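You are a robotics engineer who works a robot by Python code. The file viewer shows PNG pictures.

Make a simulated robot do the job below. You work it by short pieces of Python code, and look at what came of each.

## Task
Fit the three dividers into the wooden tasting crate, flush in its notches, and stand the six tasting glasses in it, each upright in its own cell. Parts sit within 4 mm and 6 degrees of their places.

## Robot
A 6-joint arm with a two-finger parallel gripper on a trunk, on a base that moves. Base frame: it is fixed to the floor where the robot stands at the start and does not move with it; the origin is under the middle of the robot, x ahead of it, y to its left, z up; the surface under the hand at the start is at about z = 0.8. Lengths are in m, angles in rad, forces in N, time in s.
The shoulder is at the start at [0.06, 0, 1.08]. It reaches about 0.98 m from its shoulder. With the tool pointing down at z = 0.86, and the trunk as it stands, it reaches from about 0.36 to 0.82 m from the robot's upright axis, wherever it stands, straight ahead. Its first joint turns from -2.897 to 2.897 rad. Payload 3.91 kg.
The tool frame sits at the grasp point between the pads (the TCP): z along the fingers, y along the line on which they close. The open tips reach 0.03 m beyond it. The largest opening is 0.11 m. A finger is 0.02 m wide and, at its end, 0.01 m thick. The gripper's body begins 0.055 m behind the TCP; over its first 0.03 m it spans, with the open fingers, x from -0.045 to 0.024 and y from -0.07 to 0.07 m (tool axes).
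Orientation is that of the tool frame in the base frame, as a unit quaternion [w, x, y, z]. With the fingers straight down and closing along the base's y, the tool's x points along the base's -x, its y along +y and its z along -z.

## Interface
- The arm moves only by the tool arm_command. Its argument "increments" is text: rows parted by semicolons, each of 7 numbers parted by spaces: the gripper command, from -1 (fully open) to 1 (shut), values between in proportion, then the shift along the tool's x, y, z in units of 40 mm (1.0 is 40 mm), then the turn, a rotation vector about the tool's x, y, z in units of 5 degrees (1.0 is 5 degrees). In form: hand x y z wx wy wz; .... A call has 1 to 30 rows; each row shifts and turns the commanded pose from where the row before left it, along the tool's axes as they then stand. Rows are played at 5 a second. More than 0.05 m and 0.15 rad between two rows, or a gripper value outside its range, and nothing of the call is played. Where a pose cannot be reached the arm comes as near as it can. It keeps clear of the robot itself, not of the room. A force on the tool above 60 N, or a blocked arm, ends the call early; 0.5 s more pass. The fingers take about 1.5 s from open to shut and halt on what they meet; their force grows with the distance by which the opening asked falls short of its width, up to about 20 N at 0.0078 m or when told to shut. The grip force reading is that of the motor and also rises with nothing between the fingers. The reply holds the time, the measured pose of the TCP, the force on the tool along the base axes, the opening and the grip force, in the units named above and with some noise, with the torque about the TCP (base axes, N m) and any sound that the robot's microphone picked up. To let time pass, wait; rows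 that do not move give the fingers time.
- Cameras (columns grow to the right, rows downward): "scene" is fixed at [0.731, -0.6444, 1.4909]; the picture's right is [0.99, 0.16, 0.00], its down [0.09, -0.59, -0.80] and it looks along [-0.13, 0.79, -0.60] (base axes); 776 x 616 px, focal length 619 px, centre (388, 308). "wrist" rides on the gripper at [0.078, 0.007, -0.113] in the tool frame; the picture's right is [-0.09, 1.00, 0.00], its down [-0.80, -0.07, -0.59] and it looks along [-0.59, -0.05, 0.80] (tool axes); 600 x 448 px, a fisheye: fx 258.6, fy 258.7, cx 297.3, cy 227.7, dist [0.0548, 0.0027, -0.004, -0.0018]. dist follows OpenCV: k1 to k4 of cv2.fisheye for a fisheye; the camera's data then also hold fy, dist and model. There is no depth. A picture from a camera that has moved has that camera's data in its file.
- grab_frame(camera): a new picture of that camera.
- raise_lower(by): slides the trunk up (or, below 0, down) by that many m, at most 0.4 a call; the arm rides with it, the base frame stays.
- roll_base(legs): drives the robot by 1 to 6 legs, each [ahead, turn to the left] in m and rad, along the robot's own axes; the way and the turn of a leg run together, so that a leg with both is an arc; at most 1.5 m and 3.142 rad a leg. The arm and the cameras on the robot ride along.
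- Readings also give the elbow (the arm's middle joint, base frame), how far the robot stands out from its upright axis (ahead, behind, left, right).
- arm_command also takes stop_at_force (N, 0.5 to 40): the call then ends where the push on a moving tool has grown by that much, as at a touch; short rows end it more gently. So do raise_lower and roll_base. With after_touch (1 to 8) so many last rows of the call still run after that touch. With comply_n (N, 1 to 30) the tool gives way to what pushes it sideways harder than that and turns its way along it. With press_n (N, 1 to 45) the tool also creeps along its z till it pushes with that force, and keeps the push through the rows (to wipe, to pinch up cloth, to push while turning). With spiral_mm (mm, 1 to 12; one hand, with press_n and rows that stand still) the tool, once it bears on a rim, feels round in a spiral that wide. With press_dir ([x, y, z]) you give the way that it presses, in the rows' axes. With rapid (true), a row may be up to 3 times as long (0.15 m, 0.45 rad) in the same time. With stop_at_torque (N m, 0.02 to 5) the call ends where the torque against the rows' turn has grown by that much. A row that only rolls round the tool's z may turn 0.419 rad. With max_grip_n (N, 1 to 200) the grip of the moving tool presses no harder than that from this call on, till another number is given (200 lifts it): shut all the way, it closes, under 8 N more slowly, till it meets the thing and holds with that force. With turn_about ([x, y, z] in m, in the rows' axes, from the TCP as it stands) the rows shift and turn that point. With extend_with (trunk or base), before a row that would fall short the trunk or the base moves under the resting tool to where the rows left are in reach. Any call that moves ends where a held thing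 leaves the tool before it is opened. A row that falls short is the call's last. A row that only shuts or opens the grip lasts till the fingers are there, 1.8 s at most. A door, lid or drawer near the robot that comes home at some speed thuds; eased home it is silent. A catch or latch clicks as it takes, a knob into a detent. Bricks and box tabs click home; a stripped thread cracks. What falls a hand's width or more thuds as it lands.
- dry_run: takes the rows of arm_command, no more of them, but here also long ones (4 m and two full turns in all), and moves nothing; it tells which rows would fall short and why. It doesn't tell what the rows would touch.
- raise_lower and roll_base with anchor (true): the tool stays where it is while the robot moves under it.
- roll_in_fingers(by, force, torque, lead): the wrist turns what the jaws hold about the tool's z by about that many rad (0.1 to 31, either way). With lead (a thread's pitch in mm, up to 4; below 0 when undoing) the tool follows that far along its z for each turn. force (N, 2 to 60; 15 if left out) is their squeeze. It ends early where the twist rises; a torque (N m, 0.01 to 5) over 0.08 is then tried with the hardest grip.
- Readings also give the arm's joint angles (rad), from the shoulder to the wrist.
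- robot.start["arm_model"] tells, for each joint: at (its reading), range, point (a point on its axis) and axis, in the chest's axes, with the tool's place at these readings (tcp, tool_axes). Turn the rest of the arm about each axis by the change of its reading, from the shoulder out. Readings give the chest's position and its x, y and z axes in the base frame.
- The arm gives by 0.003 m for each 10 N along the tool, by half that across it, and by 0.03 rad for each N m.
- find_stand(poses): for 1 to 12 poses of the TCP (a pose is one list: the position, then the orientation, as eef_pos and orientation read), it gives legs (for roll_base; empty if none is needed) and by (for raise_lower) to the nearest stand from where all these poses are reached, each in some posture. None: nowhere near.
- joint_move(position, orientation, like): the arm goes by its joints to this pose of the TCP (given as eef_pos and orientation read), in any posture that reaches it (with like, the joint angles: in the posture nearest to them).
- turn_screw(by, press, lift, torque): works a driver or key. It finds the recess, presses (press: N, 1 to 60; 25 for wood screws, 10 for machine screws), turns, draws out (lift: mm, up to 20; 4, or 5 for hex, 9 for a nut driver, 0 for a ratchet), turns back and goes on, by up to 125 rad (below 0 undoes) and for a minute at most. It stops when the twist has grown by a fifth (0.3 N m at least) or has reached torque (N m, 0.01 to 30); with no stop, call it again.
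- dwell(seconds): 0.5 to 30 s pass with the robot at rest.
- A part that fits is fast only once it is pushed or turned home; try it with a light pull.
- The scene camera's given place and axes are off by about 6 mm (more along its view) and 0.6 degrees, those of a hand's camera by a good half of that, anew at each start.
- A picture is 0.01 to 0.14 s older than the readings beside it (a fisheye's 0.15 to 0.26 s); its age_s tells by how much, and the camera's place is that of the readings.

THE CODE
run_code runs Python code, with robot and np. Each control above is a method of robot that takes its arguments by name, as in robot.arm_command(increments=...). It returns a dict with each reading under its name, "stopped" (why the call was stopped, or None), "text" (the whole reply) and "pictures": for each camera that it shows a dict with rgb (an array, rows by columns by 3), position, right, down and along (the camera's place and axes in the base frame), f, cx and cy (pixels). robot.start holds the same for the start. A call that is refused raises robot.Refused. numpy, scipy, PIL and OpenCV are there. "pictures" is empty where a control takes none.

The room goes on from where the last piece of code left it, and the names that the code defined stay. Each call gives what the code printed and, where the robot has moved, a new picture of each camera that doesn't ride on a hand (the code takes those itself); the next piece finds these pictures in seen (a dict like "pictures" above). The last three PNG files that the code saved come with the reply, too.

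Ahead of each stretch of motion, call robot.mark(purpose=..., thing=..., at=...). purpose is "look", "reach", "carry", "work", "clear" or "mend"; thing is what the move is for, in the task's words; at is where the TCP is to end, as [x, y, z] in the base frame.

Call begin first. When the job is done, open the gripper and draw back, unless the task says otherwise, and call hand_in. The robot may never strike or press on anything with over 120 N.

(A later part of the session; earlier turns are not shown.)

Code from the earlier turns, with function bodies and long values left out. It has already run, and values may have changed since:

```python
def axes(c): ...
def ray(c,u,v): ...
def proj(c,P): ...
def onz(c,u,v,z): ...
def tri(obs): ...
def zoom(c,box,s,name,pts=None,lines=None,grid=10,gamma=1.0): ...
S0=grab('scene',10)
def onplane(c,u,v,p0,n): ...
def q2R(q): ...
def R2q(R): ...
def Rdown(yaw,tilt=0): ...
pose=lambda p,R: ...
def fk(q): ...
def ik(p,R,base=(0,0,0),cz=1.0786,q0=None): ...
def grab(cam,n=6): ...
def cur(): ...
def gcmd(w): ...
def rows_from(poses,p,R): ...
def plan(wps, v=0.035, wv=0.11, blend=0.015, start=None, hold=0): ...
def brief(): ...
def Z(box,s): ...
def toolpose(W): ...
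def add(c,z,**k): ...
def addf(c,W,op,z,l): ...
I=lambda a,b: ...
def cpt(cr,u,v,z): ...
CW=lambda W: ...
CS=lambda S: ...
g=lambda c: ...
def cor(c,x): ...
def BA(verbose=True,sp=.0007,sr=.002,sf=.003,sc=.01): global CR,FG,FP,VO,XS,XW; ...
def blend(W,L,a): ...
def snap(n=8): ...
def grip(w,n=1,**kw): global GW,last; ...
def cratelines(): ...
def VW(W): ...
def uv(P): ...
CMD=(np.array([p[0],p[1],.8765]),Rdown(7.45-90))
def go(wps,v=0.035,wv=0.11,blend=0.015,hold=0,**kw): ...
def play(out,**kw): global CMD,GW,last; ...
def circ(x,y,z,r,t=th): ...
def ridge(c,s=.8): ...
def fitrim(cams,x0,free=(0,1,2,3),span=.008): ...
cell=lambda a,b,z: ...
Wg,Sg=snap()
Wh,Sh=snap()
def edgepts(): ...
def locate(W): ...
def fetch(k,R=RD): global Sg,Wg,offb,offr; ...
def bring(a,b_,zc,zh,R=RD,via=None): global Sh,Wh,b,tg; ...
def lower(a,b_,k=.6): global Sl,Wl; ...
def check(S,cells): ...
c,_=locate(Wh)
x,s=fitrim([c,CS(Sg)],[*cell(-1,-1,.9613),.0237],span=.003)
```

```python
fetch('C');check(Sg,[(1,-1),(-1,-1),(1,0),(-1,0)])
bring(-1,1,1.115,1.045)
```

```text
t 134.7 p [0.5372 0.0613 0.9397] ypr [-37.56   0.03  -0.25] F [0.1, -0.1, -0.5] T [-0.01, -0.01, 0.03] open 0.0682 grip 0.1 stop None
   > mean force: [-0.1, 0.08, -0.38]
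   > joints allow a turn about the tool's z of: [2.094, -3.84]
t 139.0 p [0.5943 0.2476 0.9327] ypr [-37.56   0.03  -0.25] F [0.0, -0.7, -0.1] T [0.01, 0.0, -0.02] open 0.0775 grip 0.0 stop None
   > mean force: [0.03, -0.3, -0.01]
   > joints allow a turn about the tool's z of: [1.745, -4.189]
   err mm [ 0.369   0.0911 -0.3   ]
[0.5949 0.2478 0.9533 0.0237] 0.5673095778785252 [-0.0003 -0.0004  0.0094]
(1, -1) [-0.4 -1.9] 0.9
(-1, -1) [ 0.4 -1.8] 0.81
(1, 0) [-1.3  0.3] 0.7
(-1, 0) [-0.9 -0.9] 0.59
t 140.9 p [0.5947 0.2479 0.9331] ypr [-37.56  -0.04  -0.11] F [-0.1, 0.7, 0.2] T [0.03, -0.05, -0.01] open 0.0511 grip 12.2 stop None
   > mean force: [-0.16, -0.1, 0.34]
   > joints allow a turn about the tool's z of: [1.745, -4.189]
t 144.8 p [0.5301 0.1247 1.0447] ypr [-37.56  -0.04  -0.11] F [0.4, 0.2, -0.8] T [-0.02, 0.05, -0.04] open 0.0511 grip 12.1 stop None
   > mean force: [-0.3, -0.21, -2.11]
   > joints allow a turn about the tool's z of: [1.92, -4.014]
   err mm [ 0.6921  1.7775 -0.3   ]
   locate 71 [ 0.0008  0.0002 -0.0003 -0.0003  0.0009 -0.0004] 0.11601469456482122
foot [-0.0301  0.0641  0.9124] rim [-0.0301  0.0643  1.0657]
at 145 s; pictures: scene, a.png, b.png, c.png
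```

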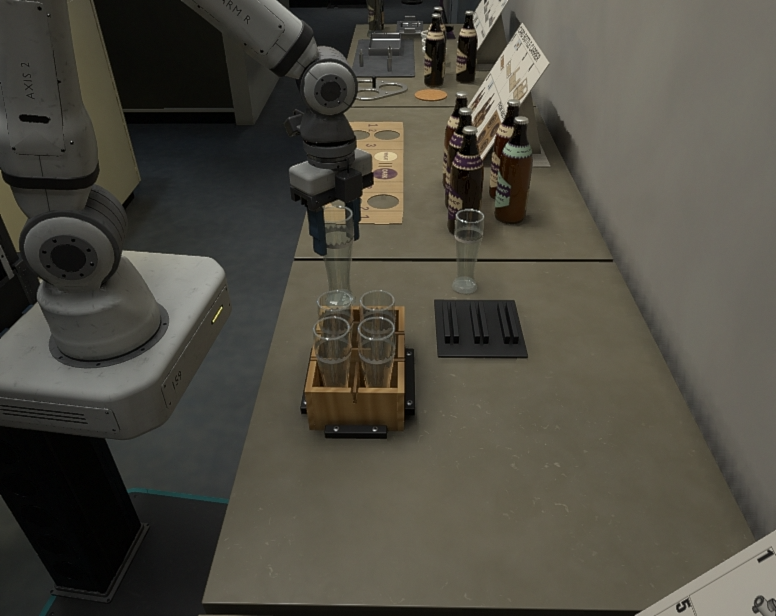

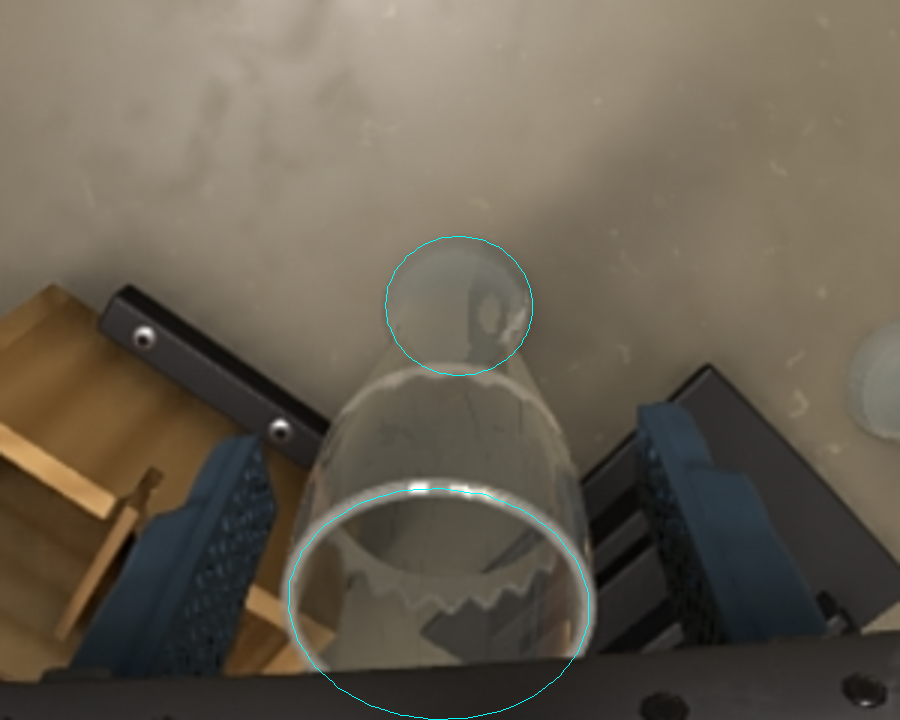

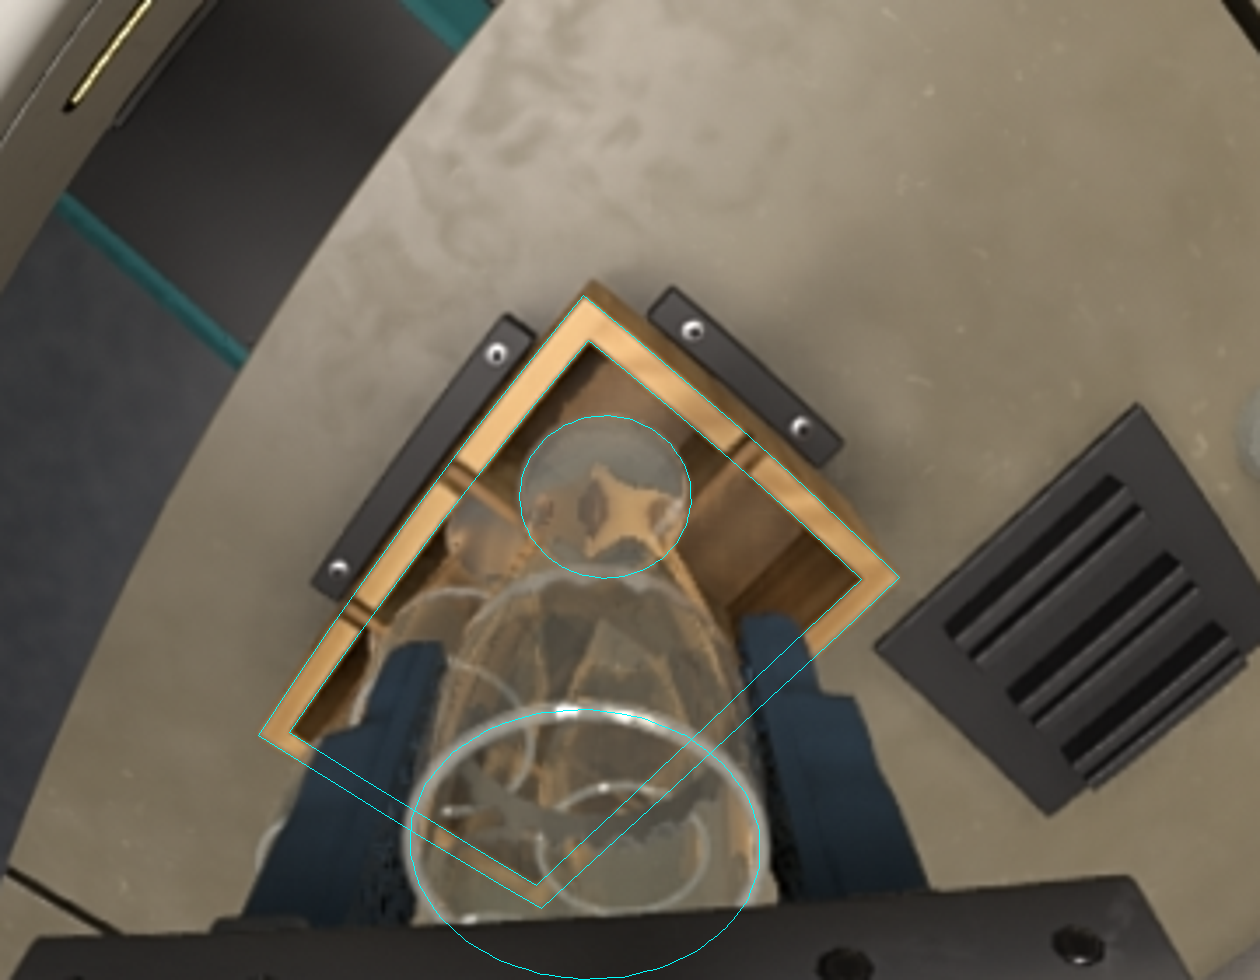

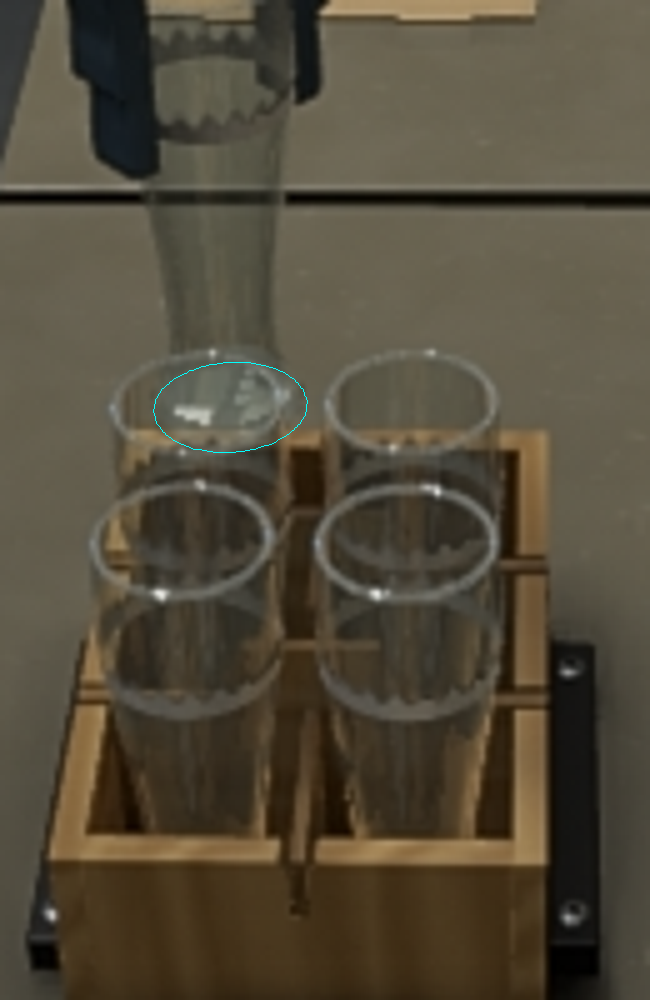

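```python
lower(-1,1,k=.5)
```

```text
t 150.2 p [0.5306 0.124  0.9402] ypr [-37.56  -0.04  -0.11] F [-0.6, -0.8, -0.9] T [-0.04, -0.03, -0.02] open 0.0511 grip 12.1 stop stopped in row 25: the force on the tool changed by as much as was asked; the commanded pose now lies on the row's line, as far along as the tool got
   > joints allow a turn about the tool's z of: [1.92, -4.014]
   > stopped in row 25: the force on the tool changed by as much as was asked; the commanded pose now lies on the row's line, as far along as the tool got
   err mm [1.4118 2.2776 0.    ]
   locate 89 [-0.0007 -0.0001 -0.0005 -0.      0.     -0.0011] 0.19739045960556387
foot [-0.0311  0.062   0.8082] rim [-0.0312  0.0624  0.9615]
rim wrist [-0.0308  0.0622  0.9613] 0.5659559562101917
rim scene [-0.0311  0.0608  0.9613] 0.39329685139248277
at 150 s; pictures: scene, a.png, b.png
```

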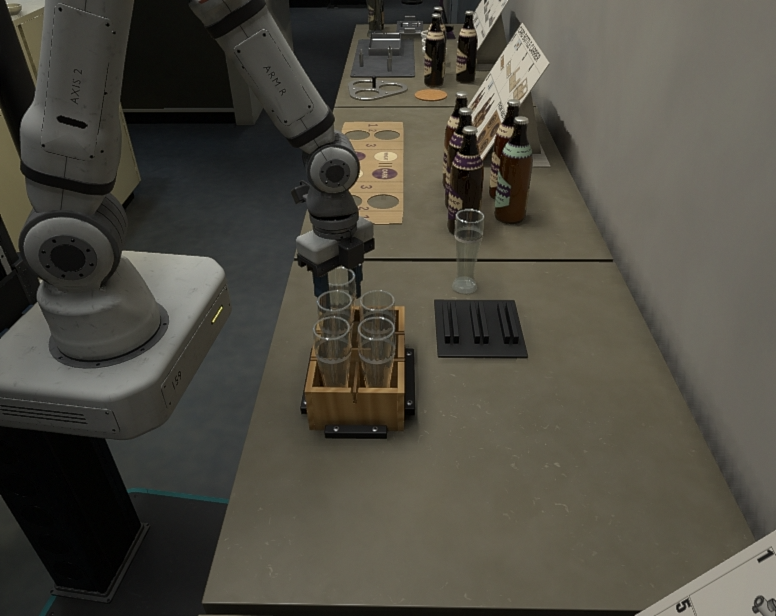

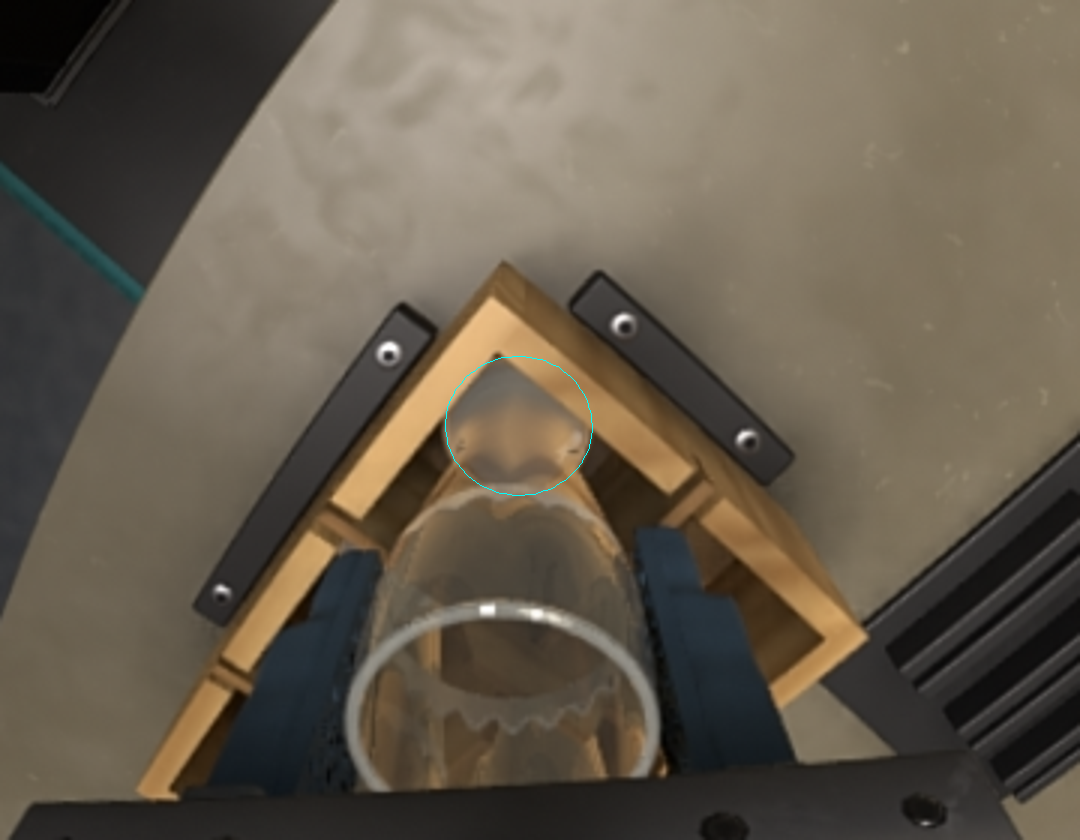

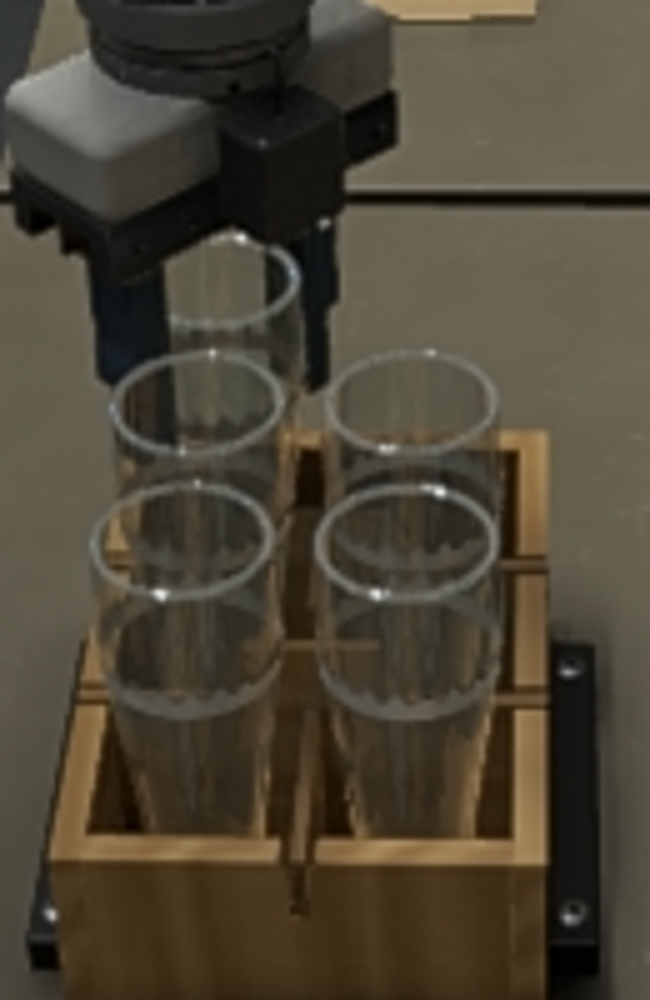

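```python
fetch('D');check(Sg,[(1,-1),(-1,-1),(1,0),(-1,0),(-1,1)])
bring(1,1,1.115,1.045)
```

```text
t 151.0 p [0.5308 0.1241 0.94  ] ypr [-37.56  -0.04  -0.11] F [0.3, -0.3, 0.6] T [-0.03, 0.05, -0.02] open 0.0683 grip 0.1 stop None
   > mean force: [0.43, -0.17, -0.4]
   > joints allow a turn about the tool's z of: [1.92, -4.014]
t 156.1 p [0.7188 0.3554 0.9354] ypr [-37.67  -0.07   0.15] F [0.0, 0.3, 0.8] T [0.01, 0.01, 0.01] open 0.0768 grip 0.0 stop None
   > mean force: [0.05, 0.16, 0.04]
   > joints allow a turn about the tool's z of: [1.745, -4.189]
   err mm [1.1761 0.0451 2.4   ]
[0.7186 0.3554 0.9533 0.0237] 0.6031973846780866 [-0.0006 -0.      0.0117]
(1, -1) [-0.4 -1.9] 0.91
(-1, -1) [ 0.4 -1.8] 0.8
(1, 0) [-1.3  0.3] 0.67
(-1, 0) [-0.8 -1. ] 0.72
(-1, 1) [-0.8  0.2] 0.63
t 157.8 p [0.719  0.3557 0.935 ] ypr [-37.67  -0.11   0.04] F [0.2, -0.6, 0.1] T [-0.03, -0.01, 0.0] open 0.0515 grip 12.3 stop None
   > mean force: [-0.14, 0.05, -0.01]
   > joints allow a turn about the tool's z of: [1.745, -4.189]
t 162.7 p [0.5905 0.1299 1.0456] ypr [-37.67  -0.11   0.04] F [-0.3, -0.1, -1.8] T [-0.01, 0.0, -0.04] open 0.0515 grip 11.8 stop None
   > mean force: [0.23, -0.3, -1.41]
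   > joints allow a turn about the tool's z of: [1.92, -4.014]
   err mm [ 0.0469 -1.0645  0.6   ]
   locate 167 [ 0.0003  0.0001  0.0002  0.0001  0.0021 -0.0014] 0.12690471927019137
foot [0.0306 0.0614 0.911 ] rim [0.0304 0.0614 1.0643]
at 163 s; pictures: scene, a.png, b.png, c.png
```

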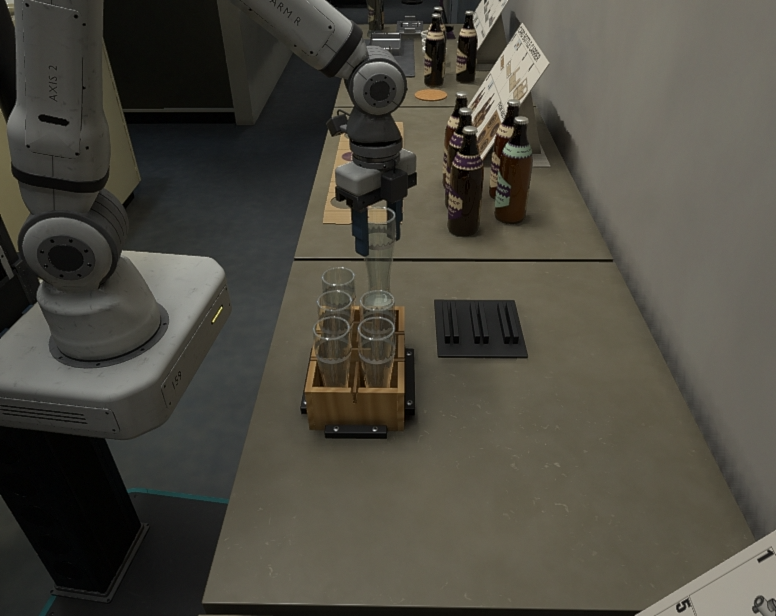

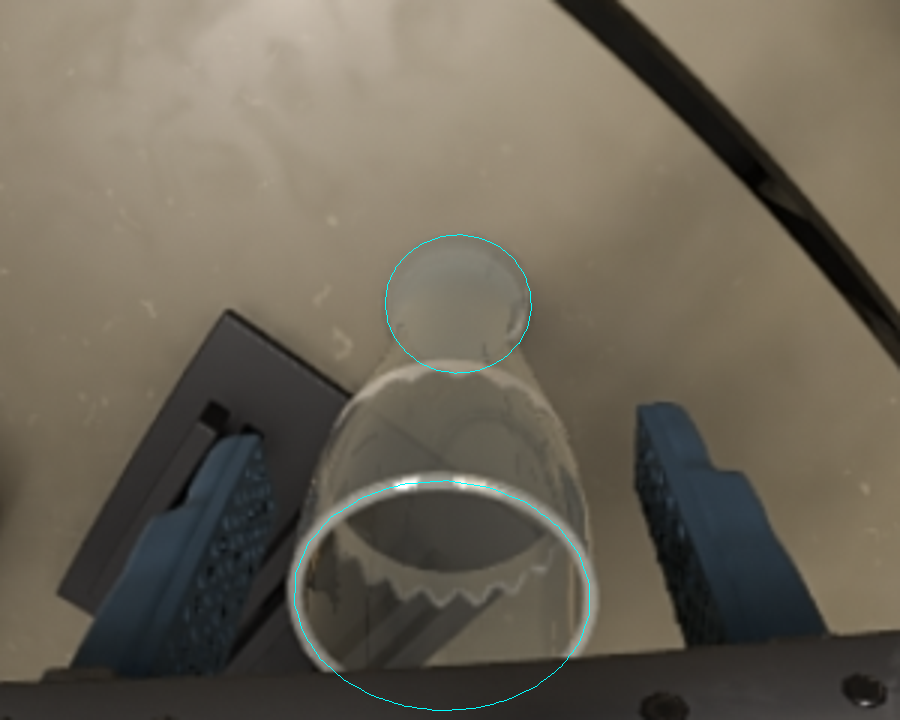

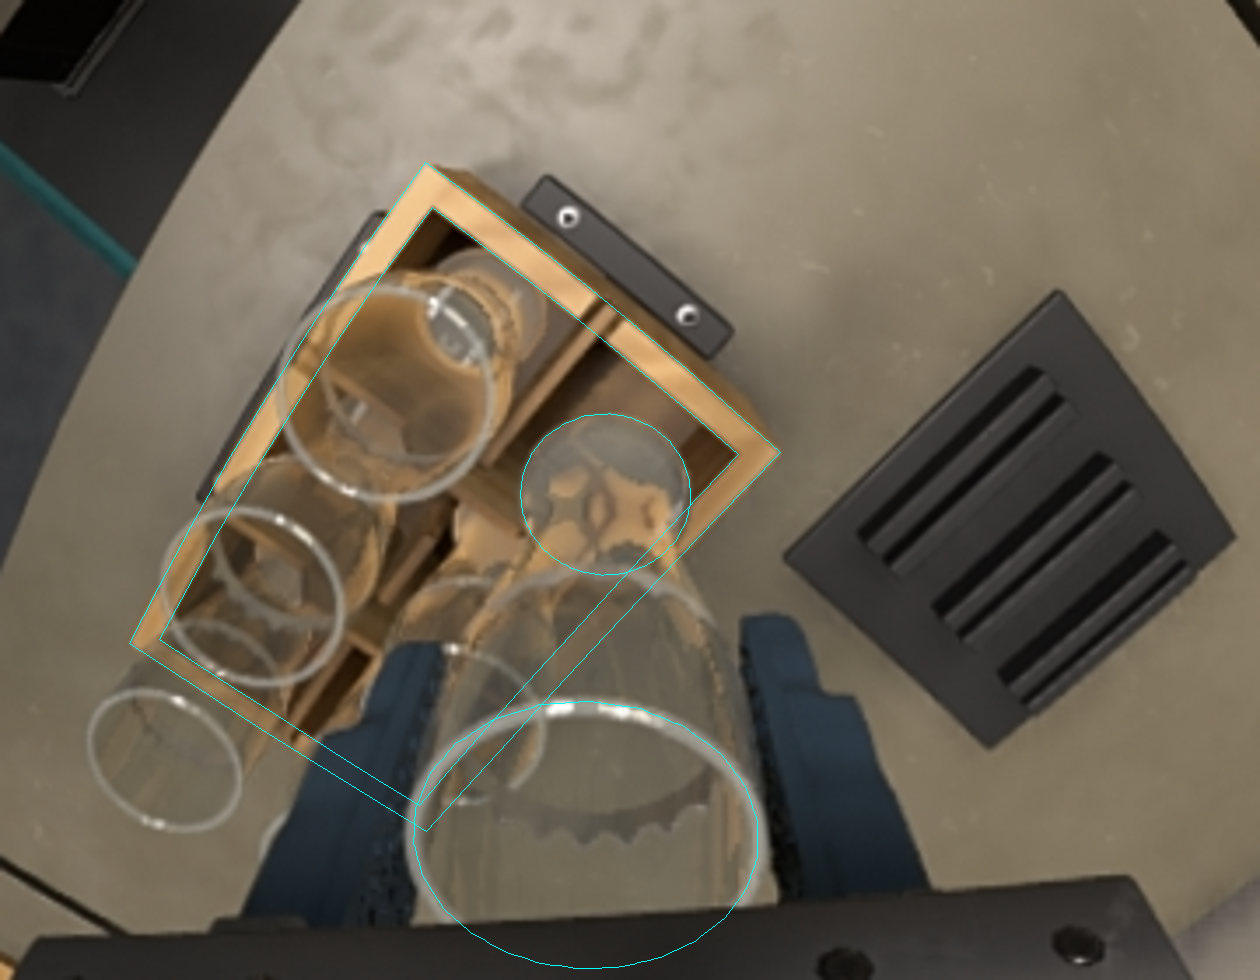

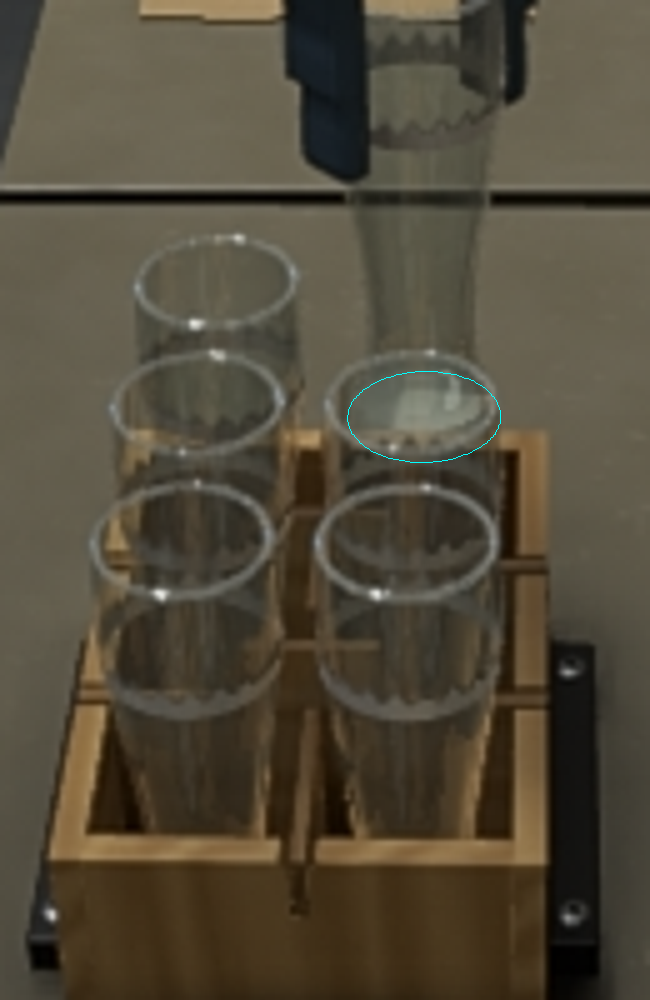

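```python
lower(1,1,k=.3)
```

```text
t 168.2 p [0.5902 0.1336 0.9417] ypr [-37.67  -0.11   0.04] F [-0.1, 0.0, -1.8] T [-0.02, -0.03, 0.0] open 0.0515 grip 12.3 stop stopped in row 25: the force on the tool changed by as much as was asked; the commanded pose now lies on the row's line, as far along as the tool got
   > joints allow a turn about the tool's z of: [1.92, -4.014]
   > stopped in row 25: the force on the tool changed by as much as was asked; the commanded pose now lies on the row's line, as far along as the tool got
   err mm [-0.3025  2.5054  0.    ]
   locate 108 [-0.0006  0.001  -0.0007  0.0008  0.0011 -0.0014] 0.29950930210968624
foot [0.0306 0.0635 0.808 ] rim [0.0304 0.0634 0.9613]
rim wrist [0.0309 0.0628 0.9613] 0.5615115153833484
rim scene [0.0304 0.0624 0.9613] 0.4360475944626959
at 168 s; pictures: scene, a.png, b.png
```

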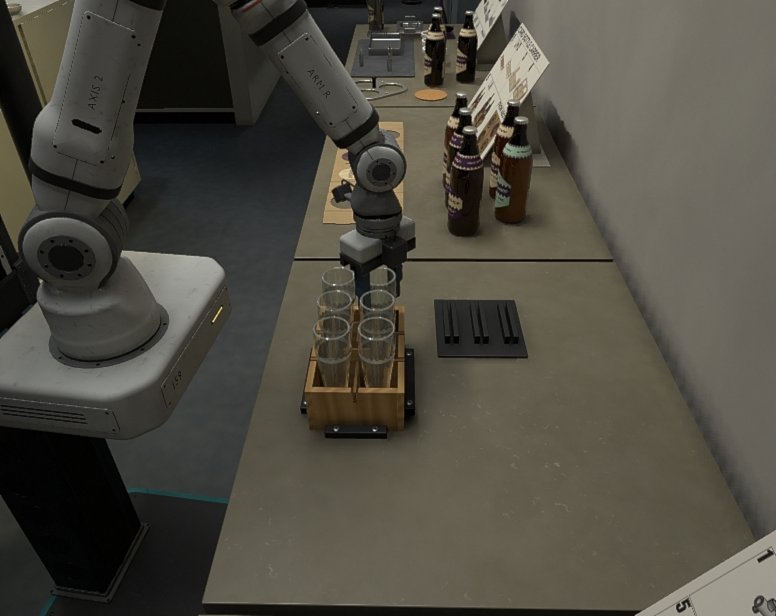

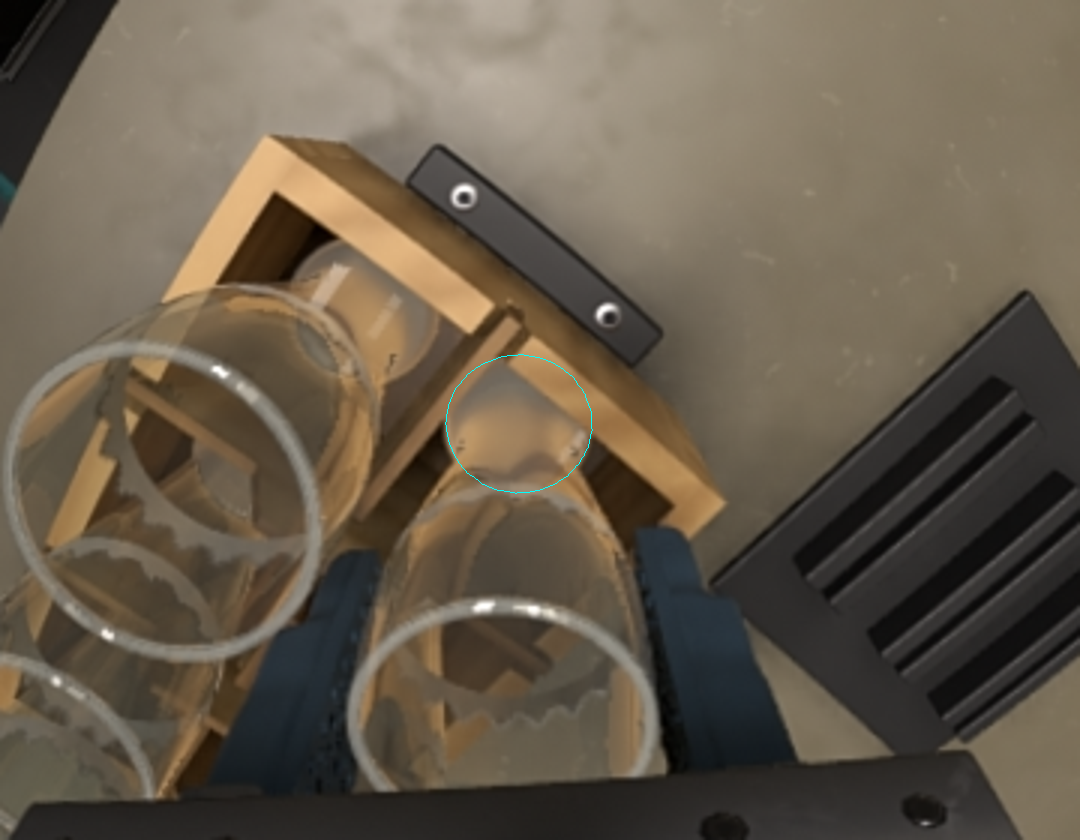

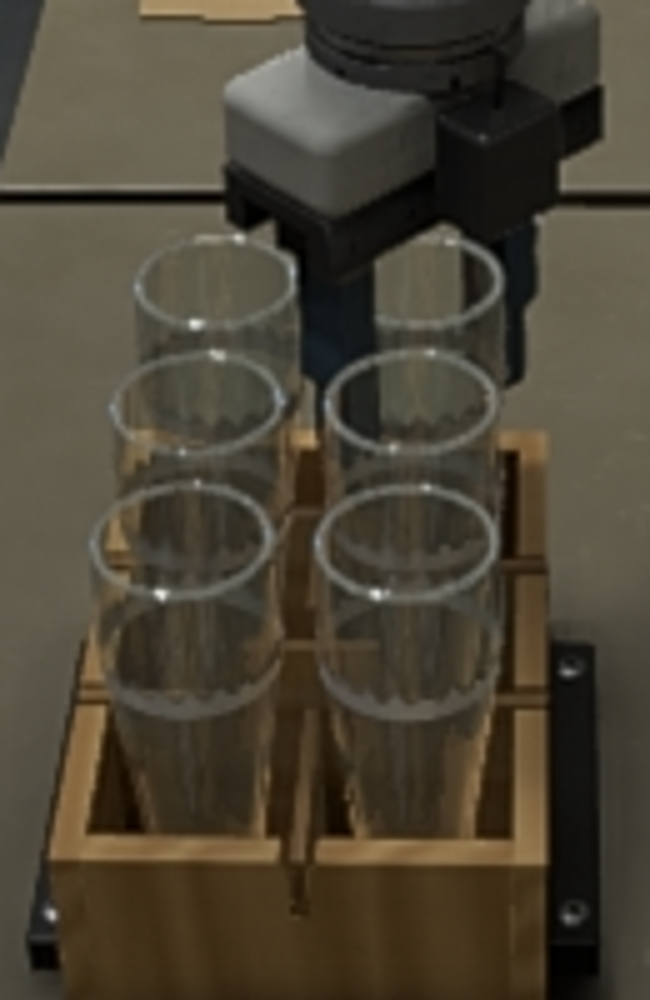

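```python
p=CMD[0].copy()
robot.mark(purpose='clear',thing='tasting glass',at=[float(p[0]),float(p[1]),1.16])
grip(0.068)
go([([p[0],p[1],1.04],None,None),([p[0],p[1],1.16],None,0.11)],v=.024,blend=0,hold=2)
Wf,Sf=snap();c,_=locate(Wf)
for a in(-1,1):
  for b_ in(-1,0,1):
    x,s=fitrim([c,CS(Sf)],[*cell(a,b_,.9613),.0237],free=(0,1,2),span=.004);print((a,b_),((uv(x)-[a*.0308,b_*.0618,.9613])*1000).round(1),round(s,2))
zoom(c,(130,30,410,270),4.5,'a.png',grid=0)
zoom(CS(Sf),(295,250,425,445),6,'b.png',grid=0)
```

```text
t 168.7 p [0.5904 0.1336 0.9415] ypr [-37.67  -0.11   0.04] F [0.3, -0.3, 0.3] T [0.01, -0.03, -0.03] open 0.0675 grip 0.2 stop None
   > mean force: [-0.03, -0.09, -0.95]
   > joints allow a turn about the tool's z of: [1.92, -4.014]
t 171.6 p [0.5898 0.132  1.1603] ypr [-37.45  -0.11   0.04] F [-0.1, -0.1, -0.2] T [0.0, 0.01, 0.0] open 0.1074 grip 0.1 stop None
   > mean force: [-0.15, 0.23, 0.45]
   > joints allow a turn about the tool's z of: [1.92, -4.014]
   err mm [-0.7025  0.9054  0.3   ]
   locate 153 [ 0.0002  0.0001 -0.0001  0.0002  0.0014 -0.0007] 0.08377829953908081
(-1, -1) [ 0.7 -1.4 -0.3] 1.56
(-1, 0) [-0.7 -0.5 -0.3] 1.55
(-1, 1) [-0.7  0.3 -0.1] 1.37
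(1, -1) [ 0.  -1.3 -0.5] 1.61
(1, 0) [-1.2  0.9 -0.3] 1.6
(1, 1) [-0.5  1.4 -0.3] 1.51
at 172 s; pictures: scene, a.png, b.png
```

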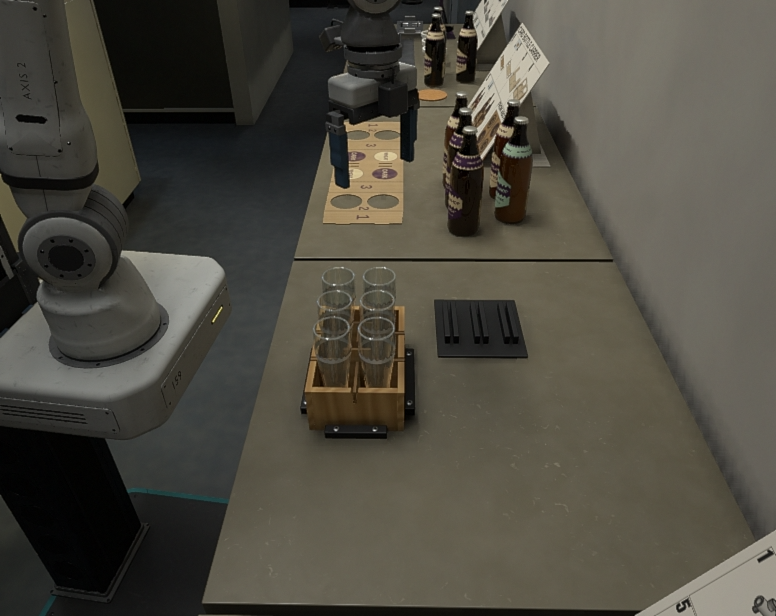

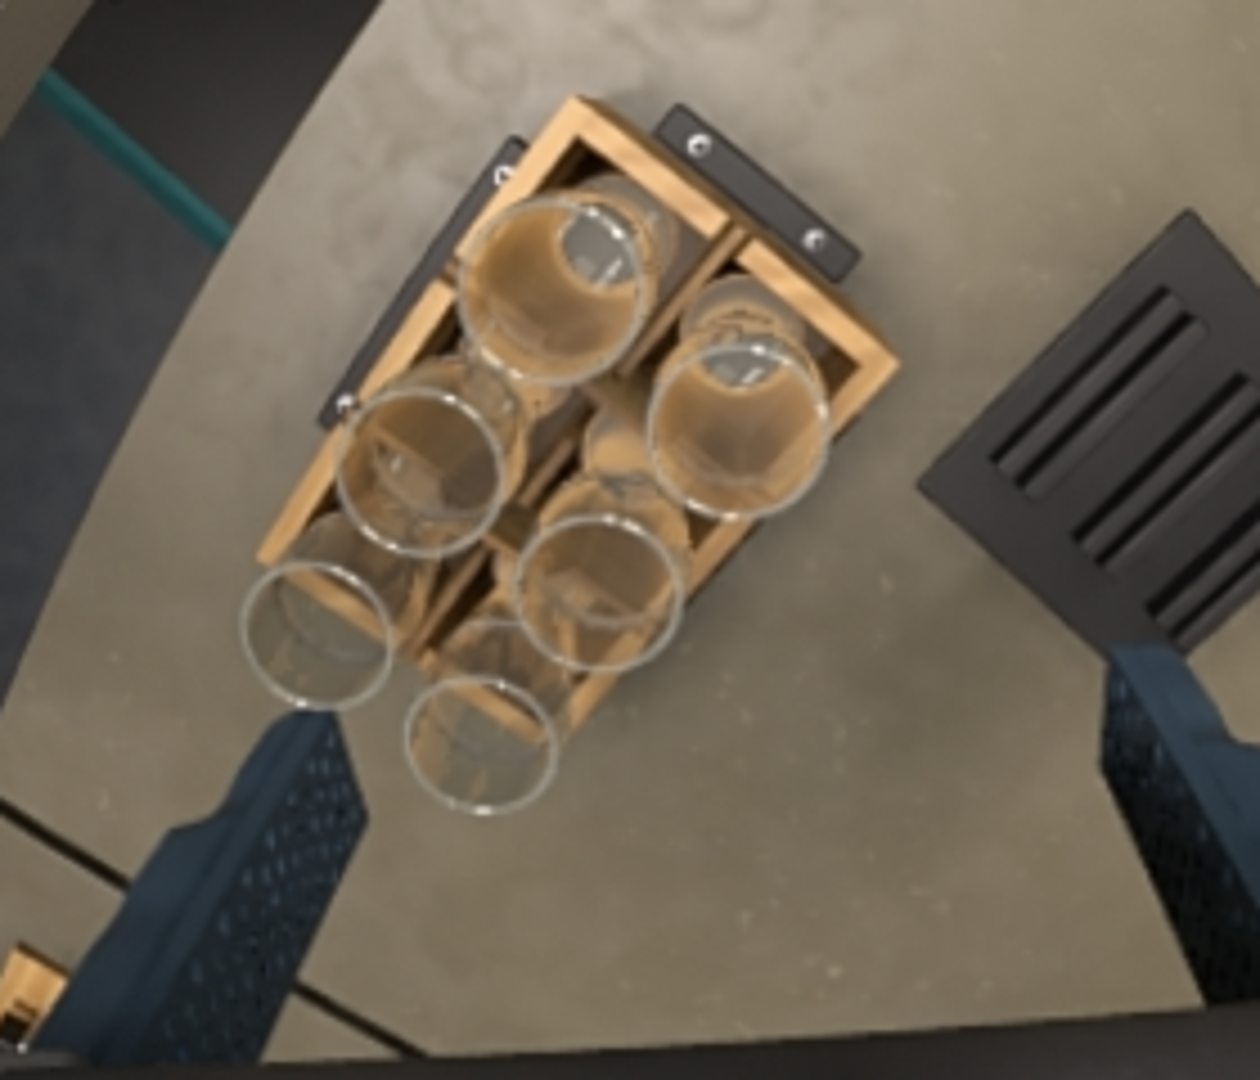

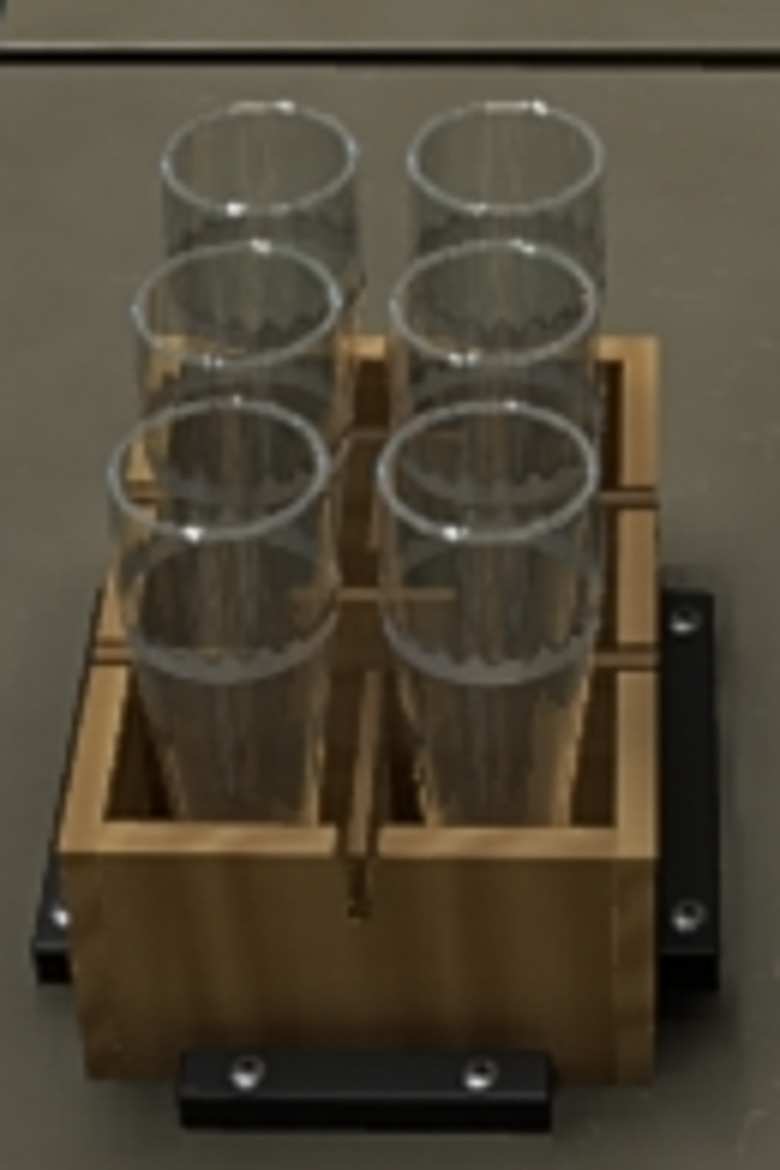

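Request:
hand_in()

```text
Handed in.
```

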